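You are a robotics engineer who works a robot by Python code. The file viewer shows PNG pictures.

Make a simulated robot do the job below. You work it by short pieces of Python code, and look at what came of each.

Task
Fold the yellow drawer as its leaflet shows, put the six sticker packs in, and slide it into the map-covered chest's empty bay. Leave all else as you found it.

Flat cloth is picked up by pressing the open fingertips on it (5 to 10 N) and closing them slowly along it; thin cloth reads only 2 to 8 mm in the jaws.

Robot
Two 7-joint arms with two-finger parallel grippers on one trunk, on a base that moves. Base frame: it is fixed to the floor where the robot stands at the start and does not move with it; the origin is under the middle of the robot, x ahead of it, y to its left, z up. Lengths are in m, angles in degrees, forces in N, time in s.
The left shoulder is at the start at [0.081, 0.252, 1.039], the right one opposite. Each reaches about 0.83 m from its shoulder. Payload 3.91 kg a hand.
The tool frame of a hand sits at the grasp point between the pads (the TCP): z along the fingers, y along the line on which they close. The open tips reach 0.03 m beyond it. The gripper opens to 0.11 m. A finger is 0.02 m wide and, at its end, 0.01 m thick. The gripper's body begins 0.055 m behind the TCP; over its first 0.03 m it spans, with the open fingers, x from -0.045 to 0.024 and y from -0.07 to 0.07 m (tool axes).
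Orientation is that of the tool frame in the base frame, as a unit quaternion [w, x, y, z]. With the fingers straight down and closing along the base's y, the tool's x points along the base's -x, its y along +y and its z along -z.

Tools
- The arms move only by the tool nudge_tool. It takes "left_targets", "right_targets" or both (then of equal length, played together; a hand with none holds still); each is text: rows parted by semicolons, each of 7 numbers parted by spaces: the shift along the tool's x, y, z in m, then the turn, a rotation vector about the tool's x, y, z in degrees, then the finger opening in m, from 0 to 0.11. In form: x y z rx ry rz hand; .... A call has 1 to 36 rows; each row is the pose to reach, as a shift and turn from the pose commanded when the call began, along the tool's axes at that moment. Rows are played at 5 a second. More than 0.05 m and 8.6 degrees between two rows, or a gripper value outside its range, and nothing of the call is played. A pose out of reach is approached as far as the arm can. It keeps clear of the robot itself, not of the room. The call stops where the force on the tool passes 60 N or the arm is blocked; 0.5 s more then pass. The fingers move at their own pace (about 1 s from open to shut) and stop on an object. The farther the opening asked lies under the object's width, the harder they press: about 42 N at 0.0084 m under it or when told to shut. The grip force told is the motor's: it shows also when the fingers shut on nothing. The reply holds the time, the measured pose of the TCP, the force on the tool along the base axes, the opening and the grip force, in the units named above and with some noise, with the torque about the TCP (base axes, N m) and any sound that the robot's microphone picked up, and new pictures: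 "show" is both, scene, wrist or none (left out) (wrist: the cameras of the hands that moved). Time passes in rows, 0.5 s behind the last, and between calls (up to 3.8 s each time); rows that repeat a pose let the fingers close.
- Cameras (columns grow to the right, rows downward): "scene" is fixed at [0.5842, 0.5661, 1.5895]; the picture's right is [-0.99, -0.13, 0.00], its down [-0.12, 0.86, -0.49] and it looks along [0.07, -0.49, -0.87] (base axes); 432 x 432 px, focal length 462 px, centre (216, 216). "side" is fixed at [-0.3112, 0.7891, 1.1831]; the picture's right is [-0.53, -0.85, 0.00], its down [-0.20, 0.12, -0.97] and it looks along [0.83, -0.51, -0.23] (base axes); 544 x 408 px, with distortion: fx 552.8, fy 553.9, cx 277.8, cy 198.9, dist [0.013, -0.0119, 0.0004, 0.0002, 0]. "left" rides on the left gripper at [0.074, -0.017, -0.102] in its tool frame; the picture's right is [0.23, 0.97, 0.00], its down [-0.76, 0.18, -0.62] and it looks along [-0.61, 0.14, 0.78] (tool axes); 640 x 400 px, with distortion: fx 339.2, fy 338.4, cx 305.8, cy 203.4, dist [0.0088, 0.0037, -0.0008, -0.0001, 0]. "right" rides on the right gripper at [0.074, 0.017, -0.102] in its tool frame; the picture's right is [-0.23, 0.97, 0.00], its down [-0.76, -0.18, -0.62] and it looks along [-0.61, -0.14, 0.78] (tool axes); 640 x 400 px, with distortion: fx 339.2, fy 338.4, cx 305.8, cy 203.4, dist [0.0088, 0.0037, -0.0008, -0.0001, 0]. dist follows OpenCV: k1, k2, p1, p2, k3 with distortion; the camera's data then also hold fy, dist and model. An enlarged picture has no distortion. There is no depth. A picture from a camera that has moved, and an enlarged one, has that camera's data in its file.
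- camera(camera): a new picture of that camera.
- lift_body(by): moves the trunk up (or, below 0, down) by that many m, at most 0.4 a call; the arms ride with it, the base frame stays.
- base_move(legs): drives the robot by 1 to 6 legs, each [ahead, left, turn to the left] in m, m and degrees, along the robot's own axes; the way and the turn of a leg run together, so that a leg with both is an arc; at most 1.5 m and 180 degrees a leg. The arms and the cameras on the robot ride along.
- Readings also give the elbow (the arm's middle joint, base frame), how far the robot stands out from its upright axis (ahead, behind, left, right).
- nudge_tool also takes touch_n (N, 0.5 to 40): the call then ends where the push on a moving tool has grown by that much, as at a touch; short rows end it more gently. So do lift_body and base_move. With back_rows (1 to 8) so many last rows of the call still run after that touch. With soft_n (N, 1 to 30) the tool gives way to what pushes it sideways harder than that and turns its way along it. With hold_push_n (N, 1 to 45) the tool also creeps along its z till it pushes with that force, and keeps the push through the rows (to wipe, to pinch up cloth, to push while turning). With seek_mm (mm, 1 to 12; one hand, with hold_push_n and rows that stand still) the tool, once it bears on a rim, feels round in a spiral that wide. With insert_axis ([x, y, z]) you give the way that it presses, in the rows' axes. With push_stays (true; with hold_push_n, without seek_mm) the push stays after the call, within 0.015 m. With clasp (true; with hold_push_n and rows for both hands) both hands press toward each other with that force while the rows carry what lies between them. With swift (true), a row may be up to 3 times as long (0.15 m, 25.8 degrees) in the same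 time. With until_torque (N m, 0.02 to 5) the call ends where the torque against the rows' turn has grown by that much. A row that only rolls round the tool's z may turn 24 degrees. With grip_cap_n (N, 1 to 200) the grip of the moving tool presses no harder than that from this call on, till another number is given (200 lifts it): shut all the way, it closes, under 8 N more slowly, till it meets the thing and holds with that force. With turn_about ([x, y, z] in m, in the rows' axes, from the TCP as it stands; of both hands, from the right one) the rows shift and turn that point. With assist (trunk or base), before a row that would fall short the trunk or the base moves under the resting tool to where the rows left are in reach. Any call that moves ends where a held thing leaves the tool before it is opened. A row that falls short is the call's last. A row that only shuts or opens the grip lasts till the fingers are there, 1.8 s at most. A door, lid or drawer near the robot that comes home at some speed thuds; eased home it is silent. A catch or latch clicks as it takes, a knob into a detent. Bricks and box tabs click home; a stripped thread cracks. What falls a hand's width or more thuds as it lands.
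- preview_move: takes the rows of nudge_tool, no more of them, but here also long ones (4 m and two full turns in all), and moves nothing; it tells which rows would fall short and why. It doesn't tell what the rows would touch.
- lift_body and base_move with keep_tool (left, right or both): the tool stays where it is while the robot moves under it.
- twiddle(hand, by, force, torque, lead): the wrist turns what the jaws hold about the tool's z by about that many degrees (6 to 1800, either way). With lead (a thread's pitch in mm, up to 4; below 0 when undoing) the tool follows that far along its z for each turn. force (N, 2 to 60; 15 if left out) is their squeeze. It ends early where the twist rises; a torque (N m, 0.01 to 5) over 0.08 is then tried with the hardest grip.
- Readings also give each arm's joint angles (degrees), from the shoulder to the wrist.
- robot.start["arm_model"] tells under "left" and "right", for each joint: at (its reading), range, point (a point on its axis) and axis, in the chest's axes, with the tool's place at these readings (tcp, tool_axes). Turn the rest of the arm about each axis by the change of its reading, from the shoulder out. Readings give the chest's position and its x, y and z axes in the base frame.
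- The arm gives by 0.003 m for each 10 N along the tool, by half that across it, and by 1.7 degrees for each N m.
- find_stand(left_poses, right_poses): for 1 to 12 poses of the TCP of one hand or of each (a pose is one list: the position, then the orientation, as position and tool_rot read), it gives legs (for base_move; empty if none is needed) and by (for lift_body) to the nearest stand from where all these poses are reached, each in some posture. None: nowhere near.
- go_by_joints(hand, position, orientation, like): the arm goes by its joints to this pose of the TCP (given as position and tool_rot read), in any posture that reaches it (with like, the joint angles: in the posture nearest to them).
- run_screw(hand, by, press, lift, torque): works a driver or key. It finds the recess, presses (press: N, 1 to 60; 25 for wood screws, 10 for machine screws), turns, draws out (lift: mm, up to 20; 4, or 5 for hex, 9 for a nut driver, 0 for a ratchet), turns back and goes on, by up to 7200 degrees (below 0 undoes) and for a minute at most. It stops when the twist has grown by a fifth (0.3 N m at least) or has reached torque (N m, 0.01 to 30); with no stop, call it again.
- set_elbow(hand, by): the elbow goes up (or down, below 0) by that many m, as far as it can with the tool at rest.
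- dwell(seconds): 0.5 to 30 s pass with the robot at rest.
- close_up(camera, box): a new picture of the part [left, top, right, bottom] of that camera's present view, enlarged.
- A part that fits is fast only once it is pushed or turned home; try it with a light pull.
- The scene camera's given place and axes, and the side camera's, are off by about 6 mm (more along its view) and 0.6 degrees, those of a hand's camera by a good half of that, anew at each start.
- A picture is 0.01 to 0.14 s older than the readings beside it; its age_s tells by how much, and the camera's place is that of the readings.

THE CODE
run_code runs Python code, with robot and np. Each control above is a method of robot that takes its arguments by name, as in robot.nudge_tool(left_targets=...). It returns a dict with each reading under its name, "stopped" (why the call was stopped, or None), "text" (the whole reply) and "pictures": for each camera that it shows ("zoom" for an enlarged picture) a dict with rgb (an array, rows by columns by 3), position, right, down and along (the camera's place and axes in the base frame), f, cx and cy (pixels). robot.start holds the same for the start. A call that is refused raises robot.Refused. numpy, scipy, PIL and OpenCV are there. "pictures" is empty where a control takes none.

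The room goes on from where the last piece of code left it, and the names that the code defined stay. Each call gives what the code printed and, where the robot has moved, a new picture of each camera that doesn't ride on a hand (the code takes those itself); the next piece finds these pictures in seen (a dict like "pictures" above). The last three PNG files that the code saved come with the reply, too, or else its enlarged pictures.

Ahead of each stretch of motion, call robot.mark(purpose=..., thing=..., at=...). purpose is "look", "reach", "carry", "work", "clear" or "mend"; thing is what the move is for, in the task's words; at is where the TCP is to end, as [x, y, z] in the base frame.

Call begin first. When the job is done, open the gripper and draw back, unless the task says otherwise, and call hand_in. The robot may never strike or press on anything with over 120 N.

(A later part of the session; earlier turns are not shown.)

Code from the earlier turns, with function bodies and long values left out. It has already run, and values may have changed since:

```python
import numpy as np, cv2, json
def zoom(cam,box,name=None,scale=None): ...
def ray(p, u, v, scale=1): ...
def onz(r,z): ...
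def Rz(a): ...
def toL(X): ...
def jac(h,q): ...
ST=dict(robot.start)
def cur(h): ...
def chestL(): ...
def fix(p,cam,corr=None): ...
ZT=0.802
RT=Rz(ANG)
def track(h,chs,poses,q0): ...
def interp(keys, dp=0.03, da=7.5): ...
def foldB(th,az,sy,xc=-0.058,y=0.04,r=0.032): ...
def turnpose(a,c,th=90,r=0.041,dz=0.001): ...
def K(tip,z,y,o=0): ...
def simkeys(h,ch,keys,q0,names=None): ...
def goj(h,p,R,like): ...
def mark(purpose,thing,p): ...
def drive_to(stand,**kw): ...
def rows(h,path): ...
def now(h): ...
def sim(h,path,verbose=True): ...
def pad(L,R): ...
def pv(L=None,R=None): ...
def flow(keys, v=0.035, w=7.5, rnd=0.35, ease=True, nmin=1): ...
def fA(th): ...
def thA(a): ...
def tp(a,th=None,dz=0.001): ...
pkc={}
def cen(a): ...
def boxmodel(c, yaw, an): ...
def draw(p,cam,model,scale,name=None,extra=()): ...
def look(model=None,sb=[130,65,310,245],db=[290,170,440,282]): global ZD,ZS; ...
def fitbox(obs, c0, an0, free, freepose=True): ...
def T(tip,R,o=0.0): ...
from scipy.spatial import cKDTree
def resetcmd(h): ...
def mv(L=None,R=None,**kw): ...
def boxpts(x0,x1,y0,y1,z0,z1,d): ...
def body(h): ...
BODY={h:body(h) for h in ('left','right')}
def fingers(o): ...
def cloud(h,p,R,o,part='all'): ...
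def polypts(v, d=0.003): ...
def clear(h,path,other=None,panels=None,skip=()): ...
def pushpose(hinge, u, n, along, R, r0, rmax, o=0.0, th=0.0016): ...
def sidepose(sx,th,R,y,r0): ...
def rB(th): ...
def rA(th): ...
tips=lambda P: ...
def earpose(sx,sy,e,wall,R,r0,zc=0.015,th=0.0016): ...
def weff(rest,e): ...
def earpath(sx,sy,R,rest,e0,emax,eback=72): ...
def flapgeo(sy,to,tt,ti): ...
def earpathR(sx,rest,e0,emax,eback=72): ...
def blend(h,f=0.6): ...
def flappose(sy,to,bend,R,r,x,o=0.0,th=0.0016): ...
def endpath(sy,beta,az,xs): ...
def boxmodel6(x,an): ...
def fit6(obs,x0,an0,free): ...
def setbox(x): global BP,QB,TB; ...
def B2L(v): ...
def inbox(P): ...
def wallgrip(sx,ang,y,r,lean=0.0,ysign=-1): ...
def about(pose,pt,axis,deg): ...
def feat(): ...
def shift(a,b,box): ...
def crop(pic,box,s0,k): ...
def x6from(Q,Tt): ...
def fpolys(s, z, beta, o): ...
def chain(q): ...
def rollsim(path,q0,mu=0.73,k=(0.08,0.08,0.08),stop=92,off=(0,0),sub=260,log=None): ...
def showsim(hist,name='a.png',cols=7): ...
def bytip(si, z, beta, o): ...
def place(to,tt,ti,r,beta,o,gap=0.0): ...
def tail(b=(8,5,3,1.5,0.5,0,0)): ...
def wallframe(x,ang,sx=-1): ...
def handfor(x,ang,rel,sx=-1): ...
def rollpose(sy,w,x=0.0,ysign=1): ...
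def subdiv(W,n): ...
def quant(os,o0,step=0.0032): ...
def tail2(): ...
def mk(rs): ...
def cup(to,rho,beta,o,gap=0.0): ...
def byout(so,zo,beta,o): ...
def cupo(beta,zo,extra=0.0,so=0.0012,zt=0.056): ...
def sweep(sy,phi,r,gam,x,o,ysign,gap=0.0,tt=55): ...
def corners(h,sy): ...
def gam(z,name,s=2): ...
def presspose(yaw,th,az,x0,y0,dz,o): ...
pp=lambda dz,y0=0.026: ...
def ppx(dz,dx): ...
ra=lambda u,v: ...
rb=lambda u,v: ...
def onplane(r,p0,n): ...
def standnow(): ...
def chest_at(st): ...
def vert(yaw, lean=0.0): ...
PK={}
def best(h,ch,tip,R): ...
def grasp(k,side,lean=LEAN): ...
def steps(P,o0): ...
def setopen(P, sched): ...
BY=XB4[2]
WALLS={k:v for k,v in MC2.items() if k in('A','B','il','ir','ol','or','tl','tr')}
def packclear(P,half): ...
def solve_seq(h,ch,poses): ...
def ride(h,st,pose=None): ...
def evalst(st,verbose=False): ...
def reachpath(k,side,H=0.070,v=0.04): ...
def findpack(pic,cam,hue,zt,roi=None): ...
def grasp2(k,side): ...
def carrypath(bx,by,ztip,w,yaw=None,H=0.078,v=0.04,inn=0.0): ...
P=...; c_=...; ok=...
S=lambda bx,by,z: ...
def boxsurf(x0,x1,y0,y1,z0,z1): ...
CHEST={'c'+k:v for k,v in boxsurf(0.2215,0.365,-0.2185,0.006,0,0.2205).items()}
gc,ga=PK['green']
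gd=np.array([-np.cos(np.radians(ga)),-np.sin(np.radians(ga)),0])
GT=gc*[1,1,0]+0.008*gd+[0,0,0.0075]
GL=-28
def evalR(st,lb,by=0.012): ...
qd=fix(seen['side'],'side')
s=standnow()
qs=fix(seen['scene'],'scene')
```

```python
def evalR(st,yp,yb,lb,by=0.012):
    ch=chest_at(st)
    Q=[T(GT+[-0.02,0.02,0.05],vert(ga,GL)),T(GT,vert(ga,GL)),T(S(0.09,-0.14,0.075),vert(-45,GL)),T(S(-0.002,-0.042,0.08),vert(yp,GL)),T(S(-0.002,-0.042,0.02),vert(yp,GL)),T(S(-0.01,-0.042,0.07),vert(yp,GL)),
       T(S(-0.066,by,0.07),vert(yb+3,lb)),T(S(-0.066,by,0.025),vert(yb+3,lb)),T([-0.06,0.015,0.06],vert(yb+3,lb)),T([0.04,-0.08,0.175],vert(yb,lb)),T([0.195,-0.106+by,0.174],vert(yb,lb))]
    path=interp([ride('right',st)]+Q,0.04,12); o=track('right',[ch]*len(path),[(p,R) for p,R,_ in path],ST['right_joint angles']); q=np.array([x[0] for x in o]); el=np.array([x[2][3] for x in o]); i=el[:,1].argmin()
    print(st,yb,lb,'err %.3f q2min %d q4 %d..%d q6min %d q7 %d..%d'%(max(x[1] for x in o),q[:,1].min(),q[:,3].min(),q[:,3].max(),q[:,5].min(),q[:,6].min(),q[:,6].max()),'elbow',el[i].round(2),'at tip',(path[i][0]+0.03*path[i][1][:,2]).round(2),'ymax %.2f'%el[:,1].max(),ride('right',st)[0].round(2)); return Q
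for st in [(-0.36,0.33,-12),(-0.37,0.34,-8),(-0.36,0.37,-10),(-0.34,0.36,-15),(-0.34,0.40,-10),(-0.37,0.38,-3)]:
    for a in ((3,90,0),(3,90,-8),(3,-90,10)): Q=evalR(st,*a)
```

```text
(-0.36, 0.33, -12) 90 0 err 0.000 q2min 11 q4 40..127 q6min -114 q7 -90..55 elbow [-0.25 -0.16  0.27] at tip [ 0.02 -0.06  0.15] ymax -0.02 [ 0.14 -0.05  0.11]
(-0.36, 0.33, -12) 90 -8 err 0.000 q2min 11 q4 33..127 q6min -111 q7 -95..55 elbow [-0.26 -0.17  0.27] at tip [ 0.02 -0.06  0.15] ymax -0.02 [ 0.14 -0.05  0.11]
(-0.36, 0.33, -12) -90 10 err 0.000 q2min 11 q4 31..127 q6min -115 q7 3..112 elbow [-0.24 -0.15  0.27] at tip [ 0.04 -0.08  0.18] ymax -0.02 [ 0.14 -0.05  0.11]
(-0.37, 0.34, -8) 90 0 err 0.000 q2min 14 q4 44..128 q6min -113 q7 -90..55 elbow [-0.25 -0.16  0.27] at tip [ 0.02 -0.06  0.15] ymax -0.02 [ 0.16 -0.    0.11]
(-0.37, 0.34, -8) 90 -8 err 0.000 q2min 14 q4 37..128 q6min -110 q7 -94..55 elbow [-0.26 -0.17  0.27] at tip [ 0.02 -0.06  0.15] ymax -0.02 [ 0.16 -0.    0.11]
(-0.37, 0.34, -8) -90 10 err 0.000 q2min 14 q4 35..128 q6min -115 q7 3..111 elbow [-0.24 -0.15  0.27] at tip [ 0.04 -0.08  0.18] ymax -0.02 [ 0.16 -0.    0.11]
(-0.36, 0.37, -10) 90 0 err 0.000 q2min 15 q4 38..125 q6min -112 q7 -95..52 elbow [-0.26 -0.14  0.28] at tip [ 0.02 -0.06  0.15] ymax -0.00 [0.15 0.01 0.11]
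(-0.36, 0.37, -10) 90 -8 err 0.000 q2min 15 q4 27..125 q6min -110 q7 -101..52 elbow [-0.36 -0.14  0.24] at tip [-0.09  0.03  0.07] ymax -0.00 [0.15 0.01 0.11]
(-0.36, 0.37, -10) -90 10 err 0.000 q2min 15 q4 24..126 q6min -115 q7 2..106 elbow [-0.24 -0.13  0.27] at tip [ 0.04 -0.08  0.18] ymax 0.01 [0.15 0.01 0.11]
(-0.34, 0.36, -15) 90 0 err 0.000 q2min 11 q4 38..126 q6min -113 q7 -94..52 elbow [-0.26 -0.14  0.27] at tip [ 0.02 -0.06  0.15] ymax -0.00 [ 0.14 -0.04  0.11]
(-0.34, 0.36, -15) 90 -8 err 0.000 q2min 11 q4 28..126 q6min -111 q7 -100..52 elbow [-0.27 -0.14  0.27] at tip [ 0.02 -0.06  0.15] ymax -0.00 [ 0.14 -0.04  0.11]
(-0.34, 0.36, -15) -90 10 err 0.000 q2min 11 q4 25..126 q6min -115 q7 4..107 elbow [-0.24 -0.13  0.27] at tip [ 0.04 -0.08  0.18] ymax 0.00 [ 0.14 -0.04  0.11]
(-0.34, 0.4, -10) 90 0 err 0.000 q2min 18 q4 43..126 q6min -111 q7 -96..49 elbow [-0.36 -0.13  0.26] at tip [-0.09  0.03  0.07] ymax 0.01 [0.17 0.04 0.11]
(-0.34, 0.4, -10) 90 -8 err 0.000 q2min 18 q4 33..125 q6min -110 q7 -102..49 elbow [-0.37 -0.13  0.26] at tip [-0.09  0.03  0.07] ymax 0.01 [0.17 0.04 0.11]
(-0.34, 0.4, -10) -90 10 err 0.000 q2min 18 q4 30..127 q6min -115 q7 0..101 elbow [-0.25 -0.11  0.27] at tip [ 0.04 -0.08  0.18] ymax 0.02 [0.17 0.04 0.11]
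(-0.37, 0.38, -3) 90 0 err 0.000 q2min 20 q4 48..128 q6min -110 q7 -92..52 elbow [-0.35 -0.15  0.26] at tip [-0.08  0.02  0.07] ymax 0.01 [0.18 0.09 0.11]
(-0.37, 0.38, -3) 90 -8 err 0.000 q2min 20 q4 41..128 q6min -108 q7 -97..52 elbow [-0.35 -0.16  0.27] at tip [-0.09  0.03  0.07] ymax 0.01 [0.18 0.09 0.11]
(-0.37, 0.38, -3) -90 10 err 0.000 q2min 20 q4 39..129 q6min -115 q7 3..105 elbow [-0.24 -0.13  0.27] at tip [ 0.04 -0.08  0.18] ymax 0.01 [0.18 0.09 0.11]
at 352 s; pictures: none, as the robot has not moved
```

```python
STD=(-0.35,0.35,-13)
p0,R0,o0=now('left'); t0=p0+0.03*R0[:,2]
for tipa,yw,ln in (([-0.10,0.30,0.11],-40,-40),([-0.10,0.33,0.10],-45,-45),([-0.08,0.30,0.10],-55,-40),([-0.12,0.28,0.10],-50,-50)):
    E=T(tipa,vert(yw,ln),o0)
    P=flow([now('left'),T(t0+[0,0,0.03],R0),T(t0+[0,0.015,0.062],R0),E],v=0.04,w=8); P=setopen(P,[(0,o0)])
    o=sim('left',P); Ea=ride('left',STD,E); print(len(P),'after: tip',(Ea[0]+0.03*Ea[1][:,2]).round(2),'elbow',ride('left',STD,(o[-1][2][3],np.eye(3),0))[0].round(2),'wrist',ride('left',STD,(o[-1][2][5],np.eye(3),0))[0].round(2),'zmin',cloud('left',*Ea)[:,2].min().round(3))
for f in (0.33,0.66,1.0):
    st=standnow()*(1-f)+np.array(STD)*f; C=cloud('right',*ride('right',st)); print(f,C.min(0).round(3),C.max(0).round(3))
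```

```text
sim left 10 rows; end q [ 39.  50. -69. 143.   9. -82.  63.] maxerr 0.0001 elbow y min 0.377 wrist y min 0.082 end elbow [-0.16  0.69  0.24]
10 after: tip [0.01 0.42 0.11] elbow [-0.11  0.79  0.24] wrist [-0.11  0.49  0.28] zmin 0.104
sim left 11 rows; end q [ 30.  60. -66. 144.   2. -66.  61.] maxerr 0.0001 elbow y min 0.377 wrist y min 0.082 end elbow [-0.19  0.75  0.27]
11 after: tip [0.01 0.44 0.1 ] elbow [-0.15  0.84  0.27] wrist [-0.12  0.54  0.26] zmin 0.093
sim left 10 rows; end q [ 38.  57. -63. 138.  22. -63.  45.] maxerr 0.0001 elbow y min 0.377 wrist y min 0.082 end elbow [-0.16  0.72  0.27]
10 after: tip [0.03 0.42 0.1 ] elbow [-0.12  0.82  0.27] wrist [-0.07  0.52  0.27] zmin 0.094
sim left 10 rows; end q [ 29.  52. -69. 142.  -5. -65.  57.] maxerr 0.0001 elbow y min 0.377 wrist y min 0.082 end elbow [-0.19  0.72  0.23]
10 after: tip [-0.    0.39  0.1 ] elbow [-0.14  0.81  0.23] wrist [-0.13  0.5   0.24] zmin 0.092
0.33 [-0.123 -0.196  0.082] [ 0.043 -0.053  0.354]
0.66 [-0.064 -0.156  0.082] [ 0.105 -0.01   0.354]
1.0 [-0.003 -0.113  0.082] [0.168 0.035 0.354]
at 352 s; pictures: none, as the robot has not moved
```

```python
camS=toL(fix(seen['side'],'side')['position']); targ=[np.array(t) for t in ([0.222,0.0,0.15],[0.222,-0.21,0.15],[0.222,0,0.215],[0.1,0,0.15],[0.1,-0.2,0.2])]
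def segd(P,a,b):
    d=b-a; t=np.clip((P-a)@d/(d@d),0,1); return np.linalg.norm(P-(a+t[:,None]*d),axis=1).min()
res=[]
for tx in (-0.1,-0.05,0.0):
 for ty in (0.25,0.33,0.42):
  for tz in (0.085,0.13):
   for yw in (-50,-22,0):
    for ln in (-30,-50,-70):
        E=T([tx,ty,tz],vert(yw,ln),o0); P=interp([now('left'),T(t0+[0,0.015,0.062],R0),E],0.05,12)
        o=sim('left',P,False); J=o[-1][2]; q=o[-1][0]
        if max(x[1] for x in o)>0.002 or q[3]>138: continue
        Ja=np.array([ride('left',STD,(j,np.eye(3),0))[0] for j in J]); A=np.vstack([np.linspace(Ja[i],Ja[i+1],8) for i in range(1,6)]); C=cloud('left',*ride('left',STD,E))
        v_=min(min(segd(A,camS,t)-0.065,segd(C[::5],camS,t)) for t in targ)
        res.append((round(v_,3),tx,ty,tz,yw,ln,Ja[3].round(2),round(C[:,2].min(),3),q.round(0)))
res.sort(key=lambda r:-r[0])
for r_ in res[:12]: print(r_)
```

```text
(np.float64(0.023), -0.05, 0.42, 0.085, -50, -70, array([-0.31,  0.88,  0.28]), np.float64(0.029), array([-28.,  57.,  -9., 127., -46.,  -9.,  84.]))
(np.float64(0.001), 0.0, 0.42, 0.085, -50, -70, array([-0.28,  0.88,  0.27]), np.float64(0.029), array([-18.,  58., -12., 121., -22.,  -6.,  65.]))
(np.float64(-0.003), -0.1, 0.25, 0.085, -50, -70, array([-0.21,  0.8 ,  0.19]), np.float64(0.029), array([ 11.,  45., -57., 129., -36., -41.,  66.]))
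(np.float64(-0.003), -0.1, 0.33, 0.085, -50, -70, array([-0.25,  0.86,  0.25]), np.float64(0.029), array([ -5.,  56., -43., 132., -45., -31.,  78.]))
(np.float64(-0.006), -0.1, 0.42, 0.085, -50, -70, array([-0.29,  0.9 ,  0.32]), np.float64(0.029), array([-33.,  65., -18., 132., -73., -22., 109.]))
(np.float64(-0.006), -0.05, 0.33, 0.085, -50, -70, array([-0.24,  0.85,  0.24]), np.float64(0.029), array([ -2.,  54., -37., 127., -32., -25.,  69.]))
(np.float64(-0.008), -0.05, 0.25, 0.085, -50, -70, array([-0.2 ,  0.79,  0.19]), np.float64(0.029), array([ 13.,  44., -50., 124., -26., -35.,  60.]))
(np.float64(-0.011), -0.1, 0.25, 0.13, 0, -70, array([-0.13,  0.63,  0.15]), np.float64(0.074), array([  34.,   17.,  -82.,  121.,  -48., -115.,   81.]))
(np.float64(-0.013), -0.1, 0.25, 0.085, -22, -70, array([-0.16,  0.72,  0.16]), np.float64(0.029), array([ 27.,  32., -80., 124., -48., -85.,  83.]))
(np.float64(-0.013), 0.0, 0.33, 0.085, -50, -70, array([-0.22,  0.84,  0.23]), np.float64(0.029), array([  4.,  53., -34., 121., -17., -20.,  58.]))
(np.float64(-0.015), 0.0, 0.25, 0.085, -50, -70, array([-0.19,  0.79,  0.19]), np.float64(0.029), array([ 17.,  43., -45., 118., -15., -30.,  53.]))
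(np.float64(-0.016), -0.1, 0.25, 0.13, 0, -50, array([-0.19,  0.61,  0.13]), np.float64(0.122), array([  23.,   11.,  -60.,  128.,  -37., -112.,   64.]))
at 352 s; pictures: none, as the robot has not moved
```

```python
UP=T(t0+[0,0.03,0.095],R0,o0); PU=flow([now('left'),T(t0+[0,0,0.035],R0),UP],v=0.04); PU=setopen(PU,[(0,o0)])
qs0=sim('left',PU)[-1][0]; ch=chestL(); cha=chest_at(STD)
def fkL(h,ch,q):
    e,Re,P,J=jac(h,np.array(q,float)); return ch[1]@e+ch[0],ch[1]@Re,P@ch[1].T+ch[0]
rng=np.random.default_rng(0); res=[]
for i in range(6000):
    q=np.array([rng.uniform(-5,45),rng.uniform(3,25),rng.uniform(-50,0),rng.uniform(60,125),rng.uniform(0,60),rng.uniform(-80,-10),rng.uniform(-25,25)])
    p,R,J=fkL('left',cha,q); t_=p+0.03*R[:,2]
    if not(0.1<t_[2]<0.2 and t_[0]<0.12 and 0.3<t_[1]<0.6 and R[2,2]<-0.2): continue
    C=BODY['left'][::7]@R.T+p
    if C[:,2].min()<0.1: continue
    A=np.vstack([np.linspace(J[i],J[i+1],8) for i in range(1,6)])
    v_=min(min(segd(A,camS,t)-0.065,segd(C,camS,t)) for t in targ)
    if v_>0.008: res.append((round(float(np.linalg.norm((q-qs0)*[1.5,1.5,1.2,1,.7,.7,.5])),1),round(v_,3),q.round(0),t_.round(2),R[:,2].round(2),J[3].round(2)))
res.sort(key=lambda r:r[0]); print(len(res))
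for r_ in res[:8]: print(r_)
```

```text
sim left 4 rows; end q [ 73.   6. -71.  75.  60. -85.  -3.] maxerr 0.0000 elbow y min 0.377 wrist y min 0.081 end elbow [-0.08  0.41  0.3 ]
0
at 352 s; pictures: none, as the robot has not moved
```

```python
res=[]
for i in range(15000):
    q=np.array([rng.uniform(-35,45),rng.uniform(3,30),rng.uniform(-50,0),rng.uniform(60,135),rng.uniform(-20,60),rng.uniform(-80,0),rng.uniform(-25,25)])
    p,R,J=fkL('left',cha,q); t_=p+0.03*R[:,2]
    if not(0.08<t_[2]<0.2 and t_[0]<0.12 and 0.3<t_[1]<0.62 and R[2,2]<0): continue
    C=BODY['left'][::7]@R.T+p
    if C[:,2].min()<0.08: continue
    A=np.vstack([np.linspace(J[i],J[i+1],8) for i in range(1,6)])
    v_=min(min(segd(A,camS,t)-0.06,segd(C,camS,t)) for t in targ[:4])
    if v_>0.0: res.append((round(float(np.linalg.norm((q-qs0)*[1.5,1.5,1.2,1,.7,.7,.5])),1),round(v_,3),q.round(0),t_.round(2),R[:,2].round(2),J[3].round(2),J[5].round(2)))
res.sort(key=lambda r:r[0]); print(len(res),camS)
for r_ in res[:10]: print(r_)
```

```text
11 [-0.3396  1.2342  0.3825]
(129.0, np.float64(0.002), array([  9.,  22., -46., 130., -13., -68., -19.]), array([0.02, 0.33, 0.08]), array([ 0.66, -0.43, -0.62]), array([-0.24,  0.69,  0.13]), array([-0.12,  0.42,  0.22]))
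(143.9, np.float64(0.014), array([  2.,  29., -44., 134., -20., -60., -20.]), array([0.01, 0.36, 0.09]), array([ 0.72, -0.45, -0.53]), array([-0.27,  0.74,  0.14]), array([-0.15,  0.46,  0.21]))
(151.8, np.float64(0.0), array([ -2.,   3.,  -1., 122.,  56., -42.,   4.]), array([0.12, 0.38, 0.16]), array([ 0.66, -0.74, -0.13]), array([-0.32,  0.62,  0.12]), array([-0.03,  0.54,  0.19]))
(153.1, np.float64(0.015), array([ -4.,  24., -13., 121.,  52., -21.,  16.]), array([0.11, 0.4 , 0.14]), array([ 0.68, -0.72, -0.13]), array([-0.3 ,  0.73,  0.14]), array([-0.04,  0.56,  0.17]))
(153.4, np.float64(0.004), array([ -7.,  15., -32., 134.,  -4., -41.,  22.]), array([0.01, 0.31, 0.14]), array([ 0.67, -0.66, -0.33]), array([-0.34,  0.68,  0.13]), array([-0.14,  0.45,  0.21]))
(161.0, np.float64(0.006), array([-11.,   9., -30., 134.,  -7., -27., -22.]), array([0.01, 0.3 , 0.18]), array([ 0.75, -0.65, -0.11]), array([-0.37,  0.65,  0.13]), array([-0.15,  0.44,  0.21]))
(173.2, np.float64(0.024), array([-21.,  20., -23., 135.,  43., -14.,  24.]), array([-0.03,  0.34,  0.17]), array([ 0.62, -0.79, -0.04]), array([-0.39,  0.72,  0.16]), array([-0.17,  0.51,  0.18]))
(176.4, np.float64(0.008), array([-21.,   6., -12., 133.,  24., -24.,  21.]), array([0.03, 0.39, 0.14]), array([ 0.79, -0.59, -0.18]), array([-0.42,  0.65,  0.15]), array([-0.14,  0.52,  0.18]))
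(179.2, np.float64(0.008), array([-19.,  18.,  -2., 134.,  45., -18., -19.]), array([0.07, 0.46, 0.18]), array([ 0.8 , -0.59, -0.06]), array([-0.38,  0.72,  0.16]), array([-0.11,  0.59,  0.19]))
(181.9, np.float64(0.012), array([-23.,  30., -12., 134.,  54., -13.,   9.]), array([0.  , 0.41, 0.15]), array([ 0.65, -0.75, -0.11]), array([-0.37,  0.78,  0.19]), array([-0.14,  0.58,  0.18]))
at 352 s; pictures: none, as the robot has not moved
```

```python
res=[]
for tx in (-0.14,-0.11,-0.08):
 for ty in (0.2,0.24,0.28):
  for tz in (0.07,0.09):
   for yw in (-25,-10,5):
    for ln in (-45,-55):
        E=T([tx,ty,tz],vert(yw,ln),o0); P=interp([now('left'),T(t0+[0,0.015,0.062],R0),E],0.05,12)
        o=sim('left',P,False); J=o[-1][2]; q=o[-1][0]
        if max(x[1] for x in o)>0.002 or q[3]>136 or q[5]<-113: continue
        Ja=np.array([ride('left',STD,(j,np.eye(3),0))[0] for j in J]); A=np.vstack([np.linspace(Ja[i],Ja[i+1],8) for i in range(1,6)]); C=cloud('left',*ride('left',STD,E))
        v_=min(min(segd(A,camS,t)-0.06,segd(C[::5],camS,t)) for t in targ[:4])
        res.append((round(v_,3),tx,ty,tz,yw,ln,Ja[3].round(2),Ja[4].round(2),round(C[:,2].min(),3),q.round(0)))
res.sort(key=lambda r:-r[0])
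for r_ in res[:8]: print(r_)
```

```text
(np.float64(0.057), -0.14, 0.2, 0.07, 5, -55, array([-0.2 ,  0.57,  0.12]), array([-0.19,  0.46,  0.13]), np.float64(0.055), array([  24.,    4.,  -72.,  109.,  -44., -112.,   81.]))
(np.float64(0.053), -0.14, 0.24, 0.07, 5, -55, array([-0.2 ,  0.6 ,  0.12]), array([-0.19,  0.5 ,  0.13]), np.float64(0.055), array([  22.,   10.,  -72.,  116.,  -44., -112.,   81.]))
(np.float64(0.052), -0.14, 0.2, 0.07, 5, -45, array([-0.2 ,  0.56,  0.12]), array([-0.18,  0.46,  0.14]), np.float64(0.063), array([  23.,    2.,  -65.,  113.,  -36., -112.,   77.]))
(np.float64(0.051), -0.14, 0.24, 0.07, 5, -45, array([-0.22,  0.6 ,  0.12]), array([-0.2 ,  0.5 ,  0.13]), np.float64(0.063), array([  18.,    7.,  -63.,  120.,  -38., -111.,   74.]))
(np.float64(0.049), -0.14, 0.28, 0.07, 5, -45, array([-0.23,  0.64,  0.12]), array([-0.2 ,  0.54,  0.14]), np.float64(0.063), array([  15.,   14.,  -62.,  126.,  -37., -111.,   74.]))
(np.float64(0.046), -0.14, 0.28, 0.07, 5, -55, array([-0.2 ,  0.65,  0.13]), array([-0.2 ,  0.54,  0.13]), np.float64(0.055), array([  20.,   17.,  -72.,  123.,  -44., -112.,   82.]))
(np.float64(0.036), -0.11, 0.28, 0.09, 5, -55, array([-0.19,  0.64,  0.13]), array([-0.18,  0.54,  0.14]), np.float64(0.075), array([  21.,   17.,  -67.,  125.,  -42., -111.,   78.]))
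(np.float64(0.034), -0.11, 0.2, 0.09, 5, -55, array([-0.17,  0.57,  0.13]), array([-0.16,  0.47,  0.14]), np.float64(0.075), array([  28.,    5.,  -69.,  111.,  -40., -112.,   79.]))
at 352 s; pictures: none, as the robot has not moved
```

```python
for tipa,yw,ln in (([-0.11,0.29,0.08],0,-48),([-0.09,0.31,0.08],0,-45),([-0.07,0.33,0.08],0,-45)):
    E=T(tipa,vert(yw,ln),o0)
    P=flow([now('left'),T(t0+[0,0,0.03],R0),T(t0+[0,0.015,0.062],R0),E],v=0.04,w=8); P=setopen(P,[(0,o0)])
    ok=pv(L=P)
    if ok: break
c_=clear('left',P,panels=WALLS); o=sim('left',P,False); print('elbow z min',min(x[2][3][2] for x in o))
if ok and min(v for k,v in c_.items() if k!='table')>0.008:
    mark('clear','the yellow drawer',P[-1][0]); r=mv(L=P)
    print(ST['stands out'],'elbow after',ride('left',STD,(toL(ST['left_elbow']),np.eye(3),0))[0])
    zs_=zoom('scene',[150,95,275,220]); draw(zs_,'scene',{},2.2,'z1.png')
```

```text
sim left 15 rows; end q [  35.   26.  -78.  129.  -20. -115.   90.] maxerr 0.0000 elbow y min 0.377 wrist y min 0.082 end elbow [-0.19  0.58  0.17]
preview: every row is in reach
clearance {'hand': 0.107, 'table': 0.021, 'A': 0.018, 'B': 0.02, 'ol': 0.017, 'tl': 0.017, 'il': 0.017}
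elbow z min 0.1657352772587921
left off by [ 1.2 -0.6 -0.7] mm 0.51 deg
t 355.0 stopped: None
left tcp [-0.1311  0.2894  0.0994] tip [-0.1087  0.2894  0.0794] z [ 0.745  0.    -0.667] y [-0.006  1.    -0.006] 
    F [-0.4 -0.5  0.1] T [0.01 0.01 0.  ] open 0.0573 grip 0.1 elbow [-0.181  0.579  0.167] q [36.5, 26.3, -79.4, 128.9, -18.8, -115.1, 92.2]
  | left joints allow a turn about the tool's z of: [260.0, -110.0]
[0.594, 0.28, 0.437, 0.425] elbow after [-0.1121  0.6777  0.1674]
at 355 s; pictures: scene, side, z1.png
```

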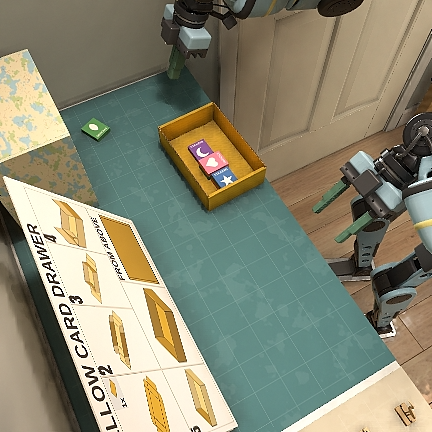

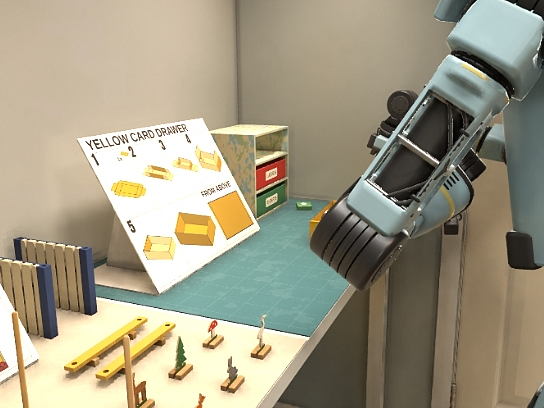

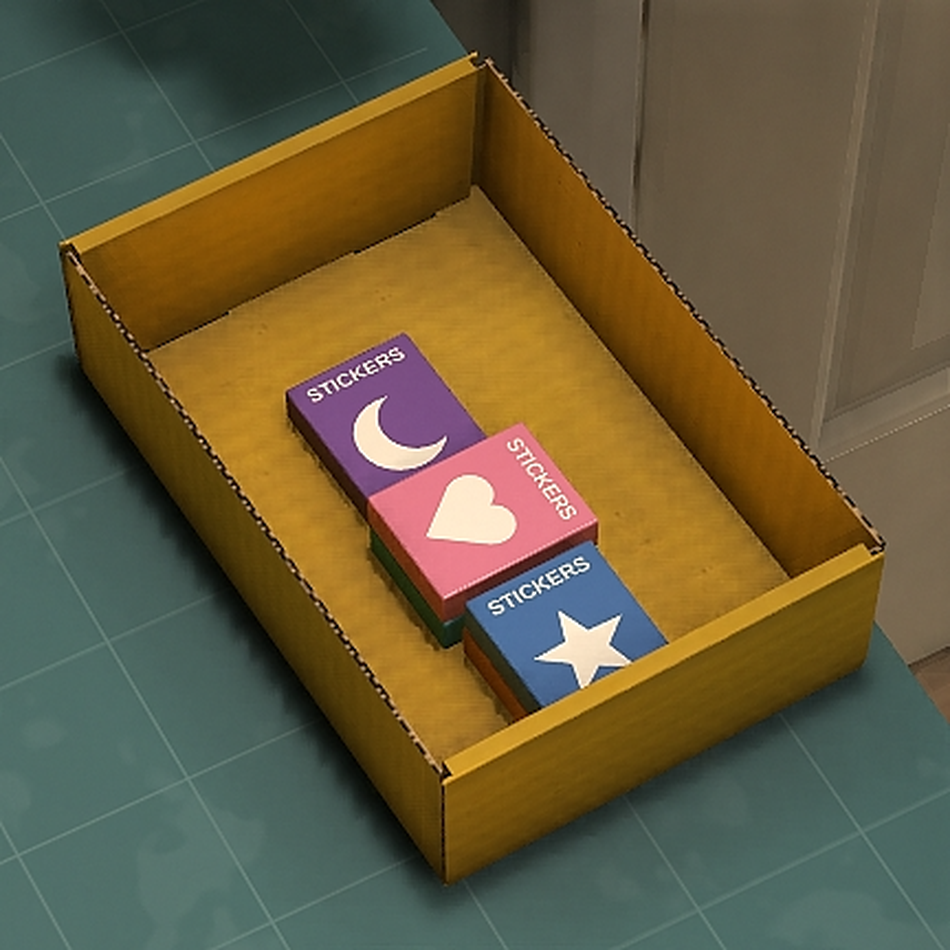

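```python
mark('reach','the green sticker pack',ride('right',STD)[0])
r=drive_to(STD); resetcmd('left'); resetcmd('right')
dR=robot.camera(camera='right')['pictures']['right']; draw(dR,'right',{'g':pkc['green'],**CHEST},1.8,'z1.png')
zs_=zoom('scene',[40,20,260,240]); C=cloud('right',*now('right'),'f'); draw(zs_,'scene',{'g':pkc['green'],**CHEST},2.2,'z2.png',extra=[c for c in C[C[:,2]<C[:,2].min()+0.008][::6]])
```

```text
leg [0.0956, 0.0898, 9.12]
stand [-0.3485  0.3536] -12.920000000000002
t 356.8 stopped: None
left tcp [-0.0168  0.4017  0.0982] tip [0.0053 0.4052 0.0781] z [ 0.734  0.117 -0.668] y [-0.162  0.987 -0.005] 
    F [-0.7  0.4  0.1] T [ 0.01  0.04 -0.01] open 0.0573 grip 0.0 elbow [-0.111  0.678  0.169] q [36.6, 26.3, -79.4, 128.8, -18.8, -115.1, 92.1]
right tcp [ 0.1446 -0.0324  0.1148] tip [ 0.1548 -0.0308  0.0866] z [ 0.339  0.052 -0.939] y [-0.16   0.987 -0.003] 
    F [-0.9  0.   0.1] T [-0.    0.01  0.  ] open 0.0 grip 32.8 elbow [-0.217 -0.043  0.206] q [45.3, 19.7, -18.3, 83.9, 30.3, -91.6, -5.6]
at 357 s; pictures: scene, side, z1.png, z2.png
```

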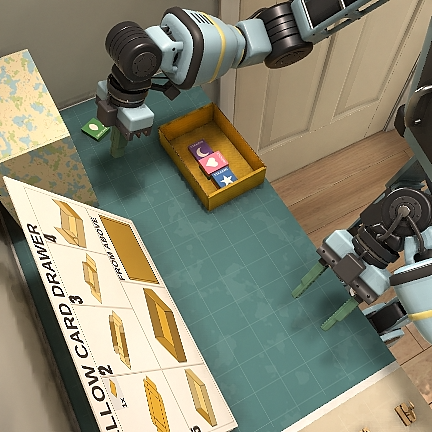

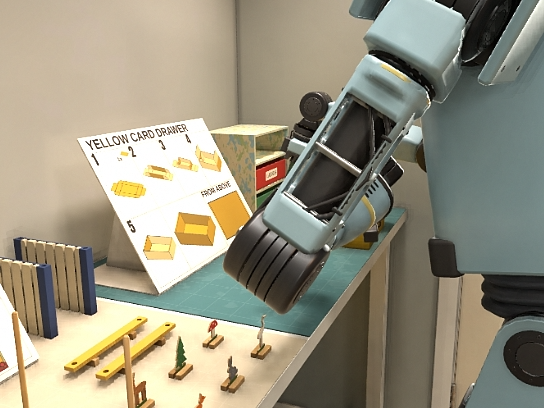

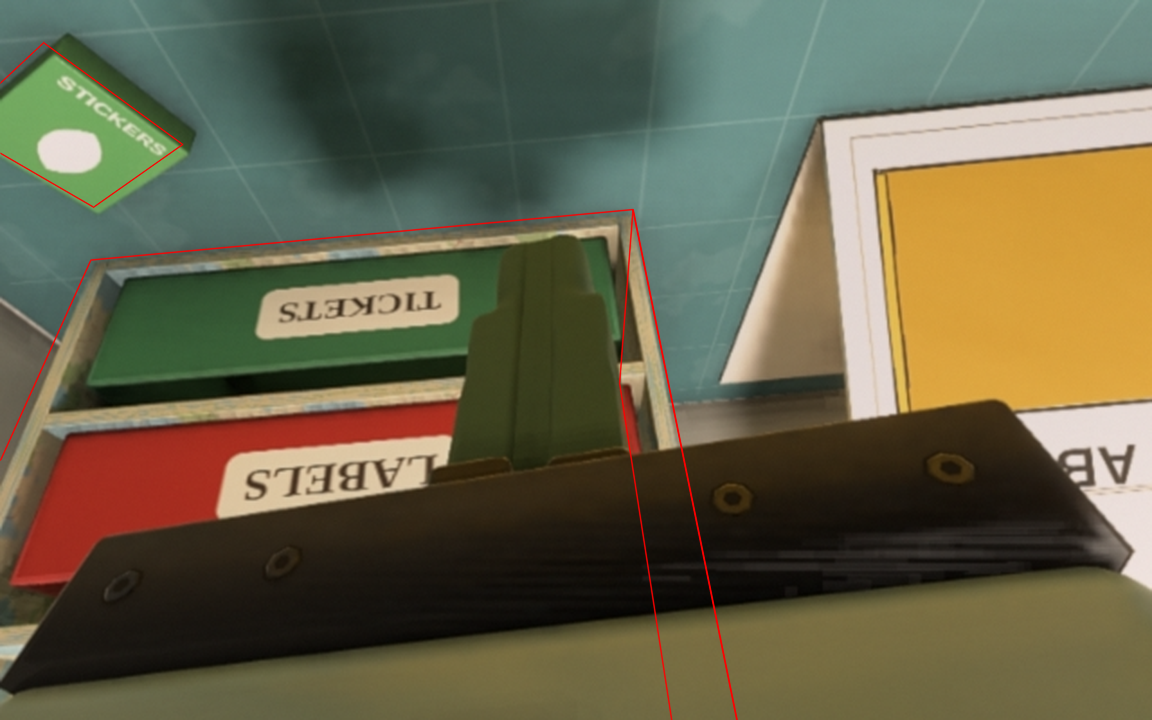

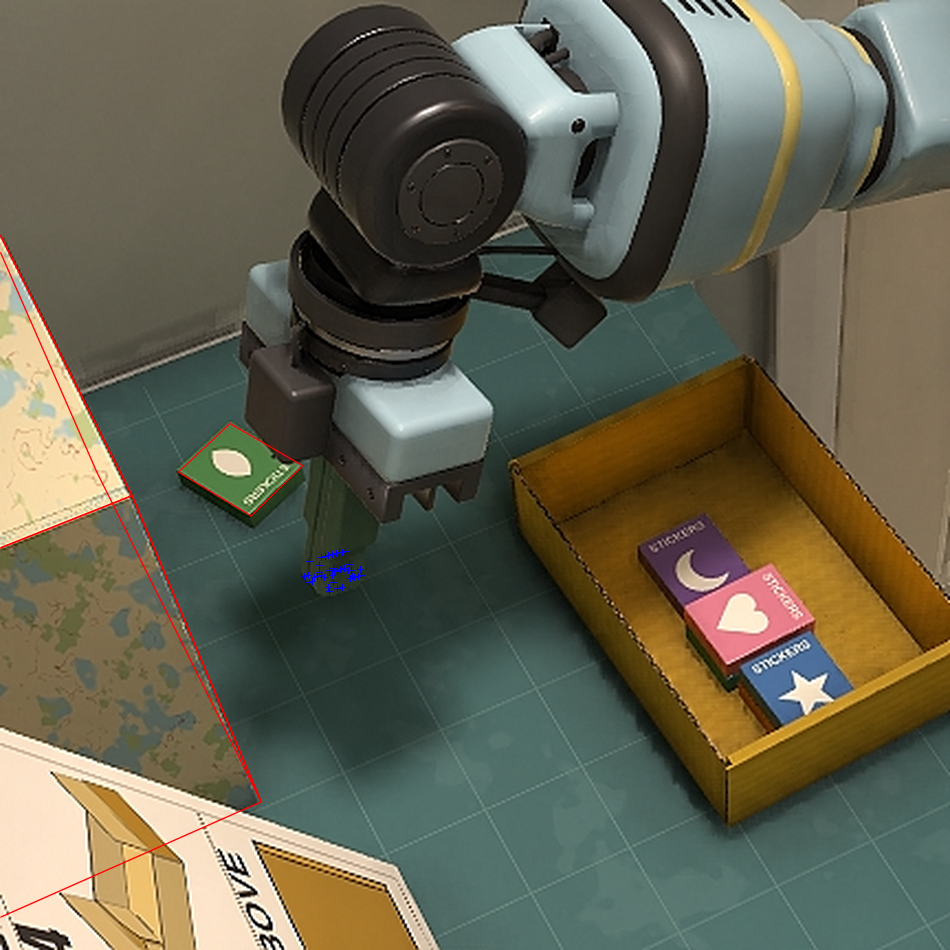

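```python
q=fix(dR,'right'); gp=np.array([toL(onz(ray(q,*uv,1.8),ZT+0.0107)) for uv in ((54,54),(189,152),(98,213))]); print(gp.round(4), pkc['green'][1:].round(4))
GT2=GT+[0.0008,0.0008,0.0003]; Rg=vert(ga,GL); p0,R0,_=now('right'); t0=p0+0.03*R0[:,2]
P=flow([now('right'),T([0.143,-0.09,0.075],vert(-28,-26)),T(GT2-0.035*Rg[:,2]+[-0.001,0,0.004],Rg),T(GT2-0.004*Rg[:,2],Rg)],v=0.035,w=8,rnd=0.3)+[T(GT2,Rg)]
P=setopen(P,[(0,0.056)]); P+=[T(GT2,Rg,0.0)]
ok=pv(R=P); c_=clear('right',P,panels={**WALLS,**CHEST}); o=sim('right',P,False); print([x[2][3].round(2) for x in o[::3]],o[-1][2].round(3))
if ok and min(v for k,v in c_.items() if k!='table')>0.009:
    mark('reach','the green sticker pack',P[-1][0]); r=mv(R=P,grip_cap_n=14)
    dR=robot.camera(camera='right')['pictures']['right']; draw(dR,'right',{'g':pkc['green']},1.6,'z1.png')
```

```text
[[ 0.1323 -0.1619  0.0107]
 [ 0.1671 -0.1443  0.0107]
 [ 0.1887 -0.1891  0.0107]] [[ 0.1289 -0.1623  0.0107]
 [ 0.1639 -0.1447  0.0107]
 [ 0.1857 -0.1888  0.0107]]
sim right 14 rows; end q [ 47.  12.  -9.  61.  -7. -79.  54.] maxerr 0.0002 elbow y min -0.044 wrist y min -0.075 end elbow [-0.19 -0.01  0.2 ]
preview: every row is in reach
clearance {'table': 0.003, 'wall': 0.078, 'cf': 0.013}
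[array([-0.22, -0.04,  0.2 ]), array([-0.23, -0.04,  0.19]), array([-0.23, -0.02,  0.18]), array([-0.2 , -0.01,  0.19]), array([-0.19, -0.01,  0.2 ])] [[-0.375  0.171  0.445]
 [-0.391  0.102  0.445]
 [-0.339  0.069  0.367]
 [-0.193 -0.009  0.2  ]
 [-0.096 -0.036  0.181]
 [ 0.108 -0.075  0.202]
 [ 0.12  -0.098  0.153]]
right off by [-0.4  0.1 -0.6] mm 0.32 deg
t 361.2 stopped: None
right tcp [ 0.1479 -0.1549  0.0337] tip [ 0.1544 -0.1675  0.0073] z [ 0.214 -0.421 -0.882] y [0.895 0.446 0.004] 
    F [-0.5  0.8  0.5] T [-0.01  0.02  0.01] open 0.0394 grip 11.4 elbow [-0.198 -0.007  0.198] q [46.6, 11.4, -8.6, 60.5, -8.0, -78.2, 53.6]
  | right joints allow a turn about the tool's z of: [140.0, -260.0]
at 361 s; pictures: scene, side, z1.png
```

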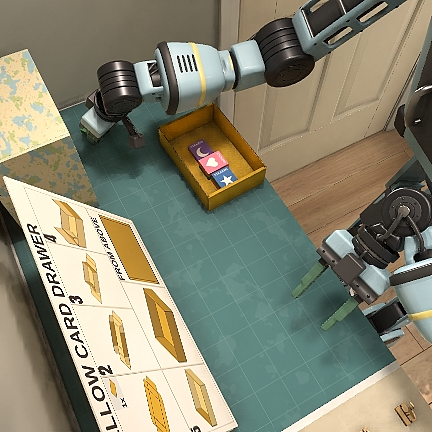

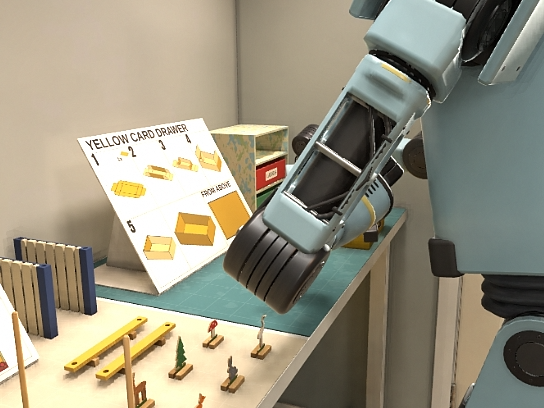

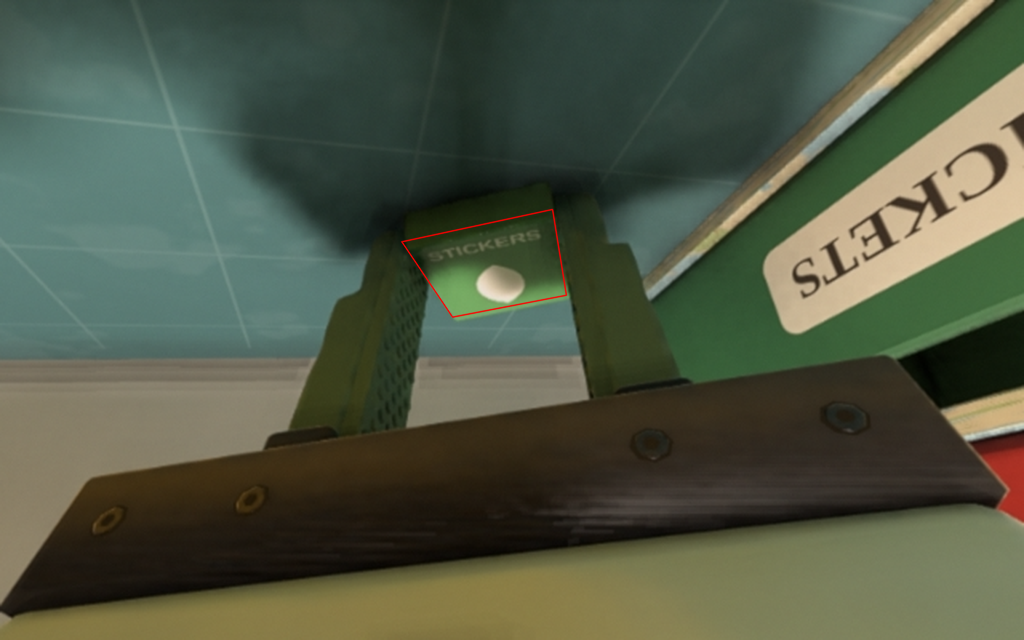

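```python
p0,R0,_=now('right'); t0=p0+0.03*R0[:,2]; Rp=vert(BY,GL); e=S(-0.002,-0.0425,0.021)
P=flow([now('right'),T(t0+[-0.005,0.002,0.022],R0),T([0.115,-0.135,0.066],vert(-48,GL)),T([0.06,-0.09,0.084],vert(-24,GL)),T(S(-0.002,-0.0425,0.082),Rp),T(S(-0.002,-0.0425,0.05),Rp),T(e+[0,0,0.008],Rp)],v=0.035,w=8,rnd=0.3)
P=[(p,R,0.0) for p,R,o in P]+[T(e+[0,0,0.002],Rp,0.0),T(e,Rp,0.0),T(e,Rp,0.047)]
ok=pv(R=P); c_=clear('right',P,panels={**WALLS,**CHEST}); o=sim('right',P,False); print([x[2][3].round(2) for x in o[::3]])
Cl=(np.array([[*c[:2],0] for c in pkc['green']])-p0)@R0; t=cKDTree(np.vstack([polypts(v) for v in WALLS.values()])); m=min(t.query(Cl@R.T+p)[0].min() for p,R,o in interp([now('right')]+P,0.005,3)); print('pack',m,inbox(Cl@P[-1][1].T+P[-1][0]).round(4))
if ok and m>0.008 and min(v for k,v in c_.items() if k!='table')>0.008:
    mark('carry','the green sticker pack, into the yellow drawer',P[-1][0]); r=mv(R=P)
    dR=robot.camera(camera='right')['pictures']['right']; draw(dR,'right',WALLS,1.6,'z1.png')
    zs_=zoom('scene',[150,95,275,220]); draw(zs_,'scene',WALLS,2.2,'z2.png')
```

```text
sim right 15 rows; end q [  4.  29.  -7. 120.  27. -79.   4.] maxerr 0.0001 elbow y min -0.065 wrist y min -0.073 end elbow [-0.43 -0.05  0.15]
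preview: every row is in reach
clearance {'table': 0.009, 'wall': 0.089, 'A': 0.025, 'or': 0.02, 'tr': 0.015, 'ir': 0.015, 'cf': 0.014}
[array([-0.2 , -0.01,  0.2 ]), array([-0.27, -0.03,  0.16]), array([-0.34, -0.05,  0.15]), array([-0.41, -0.06,  0.16]), array([-0.43, -0.05,  0.15])]
pack 0.021280767646036088 [[ 0.031  -0.0631  0.0136]
 [-0.0182 -0.0631  0.0136]
 [-0.0183 -0.024   0.0136]
 [ 0.0309 -0.0242  0.0136]]
right off by [-0.1  0.6 -2.9] mm 0.4 deg
t 364.5 stopped: None
right tcp [-0.0383 -0.0233  0.0446] tip [-0.0243 -0.0228  0.0181] z [ 0.468  0.017 -0.883] y [-0.041  0.999 -0.002] 
    F [-0.2  0.   0.3] T [ 0.04 -0.02  0.  ] open 0.0474 grip 0.1 elbow [-0.43  -0.057  0.154] q [4.3, 30.2, -8.2, 119.3, 26.8, -77.6, 6.1]
  | right joints allow a turn about the tool's z of: [100.0, -220.0]
at 365 s; pictures: scene, side, z1.png, z2.png
```

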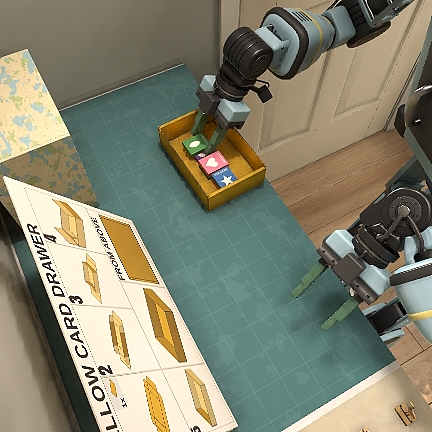

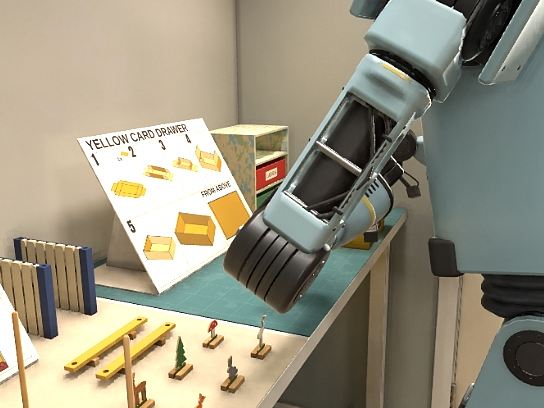

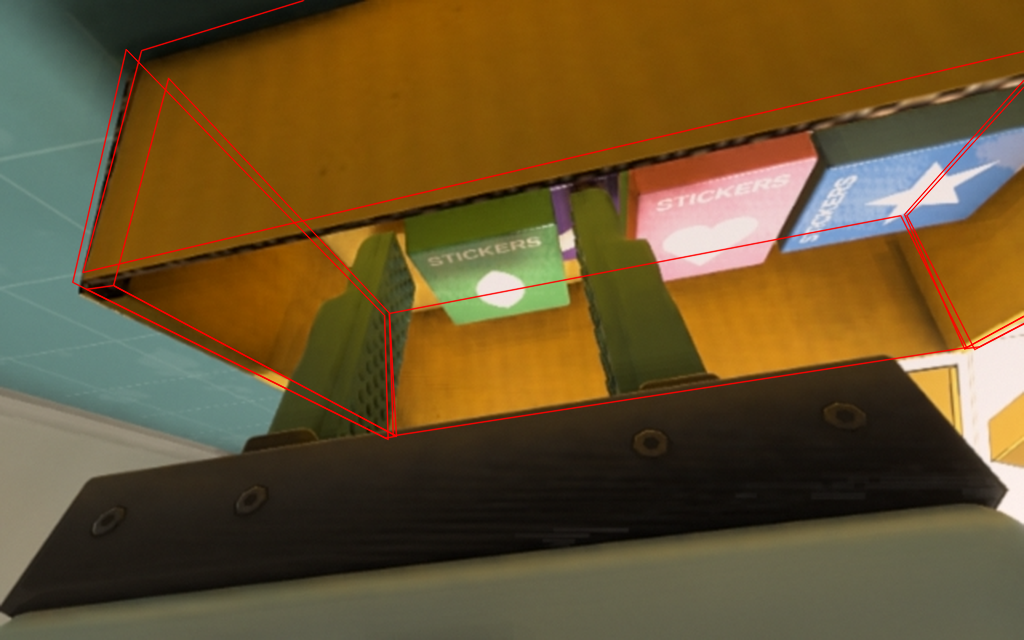

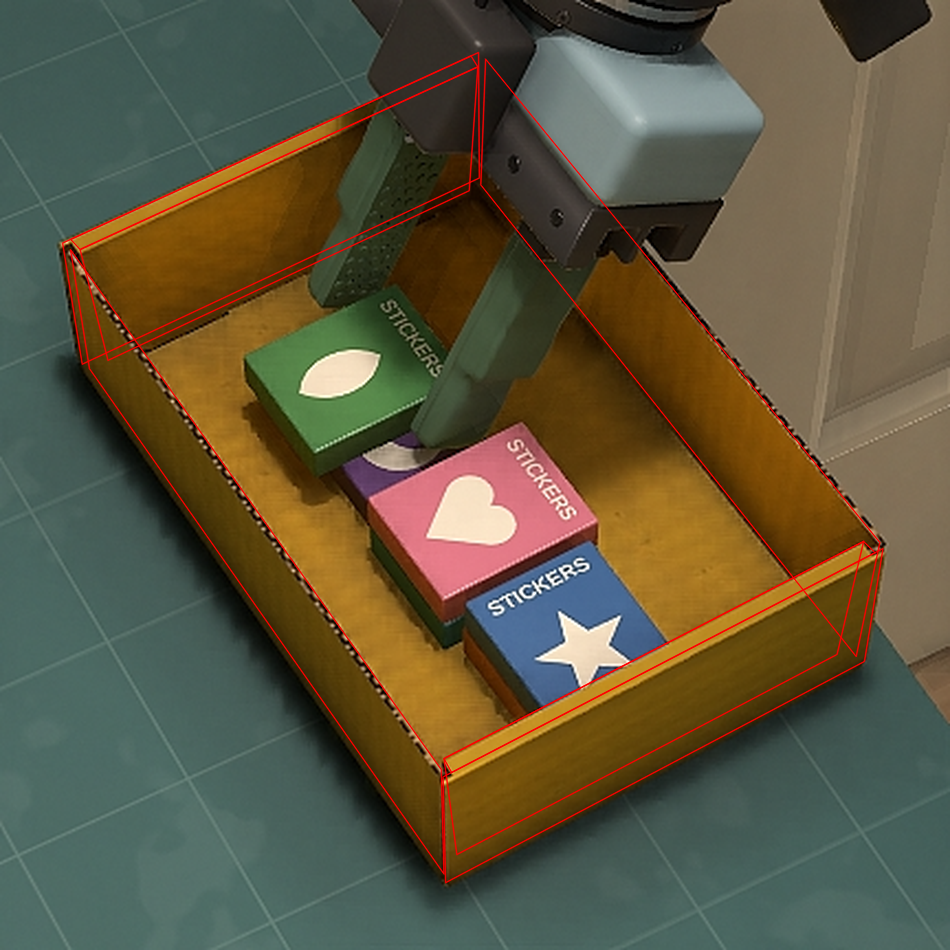

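```python
p0,R0,o0=now('right'); t0=p0+0.03*R0[:,2]; GY=0.010; Rb=vert(BY+90,0); gb=S(-0.0662,GY,0.022)
P=flow([now('right'),T(t0+[-0.006,0,0.028],R0),T(t0+[-0.018,0.004,0.052],vert(BY+12,-25)),T(S(-0.0662,GY,0.072),vert(BY+82,-2)),T(S(-0.0662,GY,0.056),Rb),T(gb,Rb)],v=0.03,w=8,rnd=0.3)
P=setopen(P,[(0,o0),(3,0.022)]); P+=[T(gb,Rb,0.0)]
ok=pv(R=P); c_=clear('right',P,panels=WALLS); o=sim('right',P,False); print([x[2][3].round(2) for x in o[::2]]); print([(p+0.03*R[:,2]).round(3) for p,R,_ in P])
Q=interp([P[-1],T(gb+[0.005,0,0.03],Rb),T([0.04,-0.085,0.172],vert(90,0)),T([0.195,-0.096,0.172],vert(90,0))],0.04,8)
o=sim('right',P+Q); print([x[2][3].round(2) for x in o[len(P):]]); print(len(P+Q)); pv(R=P+Q)
```

```text
sim right 16 rows; end q [ 27.  45. -40. 120.  46. -99. -57.] maxerr 0.0000 elbow y min -0.142 wrist y min -0.043 end elbow [-0.35 -0.14  0.22]
preview: every row is in reach
clearance {'table': 0.022, 'wall': 0.163, 'B': 0.0, 'or': 0.02, 'tr': 0.015, 'ir': 0.015}
[array([-0.43, -0.06,  0.16]), array([-0.42, -0.1 ,  0.18]), array([-0.41, -0.12,  0.19]), array([-0.39, -0.13,  0.21]), array([-0.38, -0.14,  0.22]), array([-0.36, -0.14,  0.22]), array([-0.34, -0.14,  0.22]), array([-0.35, -0.14,  0.22])]
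[array([-0.028, -0.023,  0.037]), array([-0.035, -0.022,  0.058]), array([-0.042, -0.019,  0.072]), array([-0.047, -0.013,  0.073]), array([-0.053, -0.008,  0.072]), array([-0.058, -0.003,  0.072]), array([-0.063,  0.002,  0.072]), array([-0.069,  0.007,  0.072]), array([-0.074,  0.012,  0.072]), array([-0.079,  0.017,  0.072]), array([-0.084,  0.021,  0.072]), array([-0.089,  0.025,  0.072]), array([-0.091,  0.026,  0.061]), array([-0.091,  0.026,  0.035]), array([-0.091,  0.026,  0.022]), array([-0.091,  0.026,  0.022])]
sim right 27 rows; end q [ 81.  19. -43.  40.  48. -99. -93.] maxerr 0.0001 elbow y min -0.150 wrist y min -0.096 end elbow [-0.11 -0.06  0.36]
[array([-0.34, -0.14,  0.22]), array([-0.33, -0.14,  0.23]), array([-0.31, -0.15,  0.24]), array([-0.3 , -0.15,  0.25]), array([-0.28, -0.15,  0.26]), array([-0.26, -0.15,  0.27]), array([-0.24, -0.15,  0.29]), array([-0.21, -0.13,  0.29]), array([-0.18, -0.11,  0.31]), array([-0.15, -0.09,  0.33]), array([-0.11, -0.06,  0.36])]
27
sim right 27 rows; end q [ 81.  19. -43.  40.  48. -99. -93.] maxerr 0.0001 elbow y min -0.150 wrist y min -0.096 end elbow [-0.11 -0.06  0.36]
preview: every row is in reach
at 365 s; pictures: scene, side
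```

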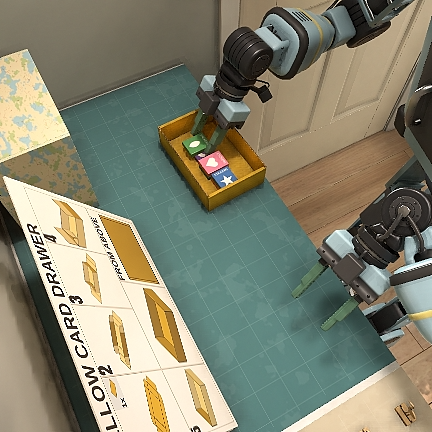

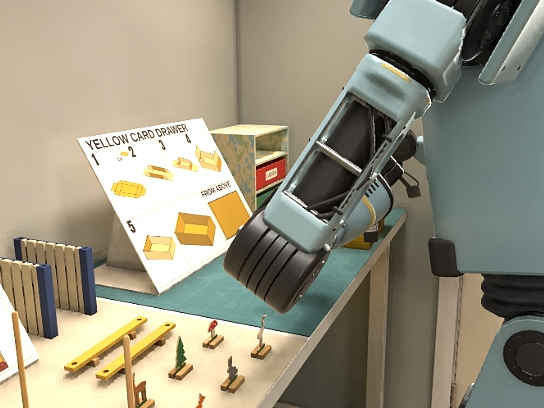

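```python
c_=clear('right',P[:-1],panels=WALLS)
if min(c_.values())>0.006:
    mark('reach',"the yellow drawer's front wall",P[-1][0]); r=mv(R=P,grip_cap_n=30)
    dR=robot.camera(camera='right')['pictures']['right']; draw(dR,'right',WALLS,1.6,'z1.png')
    zs_=zoom('scene',[150,95,275,220]); draw(zs_,'scene',WALLS,2.2,'z2.png')
```

```text
clearance {'table': 0.022, 'wall': 0.163, 'B': 0.01, 'or': 0.02, 'tr': 0.015, 'ir': 0.015}
right off by [-1.7 -1.1 -0.7] mm 0.26 deg
t 369.5 stopped: None
right tcp [-0.0925  0.0251  0.0513] tip [-0.0923  0.0251  0.0213] z [ 0.004  0.    -1.   ] y [-0.999 -0.046 -0.004] 
    F [ 0.2 -0.7  0.4] T [-0.   -0.02  0.02] open 0.0013 grip 26.0 elbow [-0.35  -0.143  0.223] q [28.5, 47.1, -42.2, 120.5, 46.7, -96.8, -55.2]
  | right joints allow a turn about the tool's z of: [250.0, -130.0]
at 370 s; pictures: scene, side, z1.png, z2.png
```

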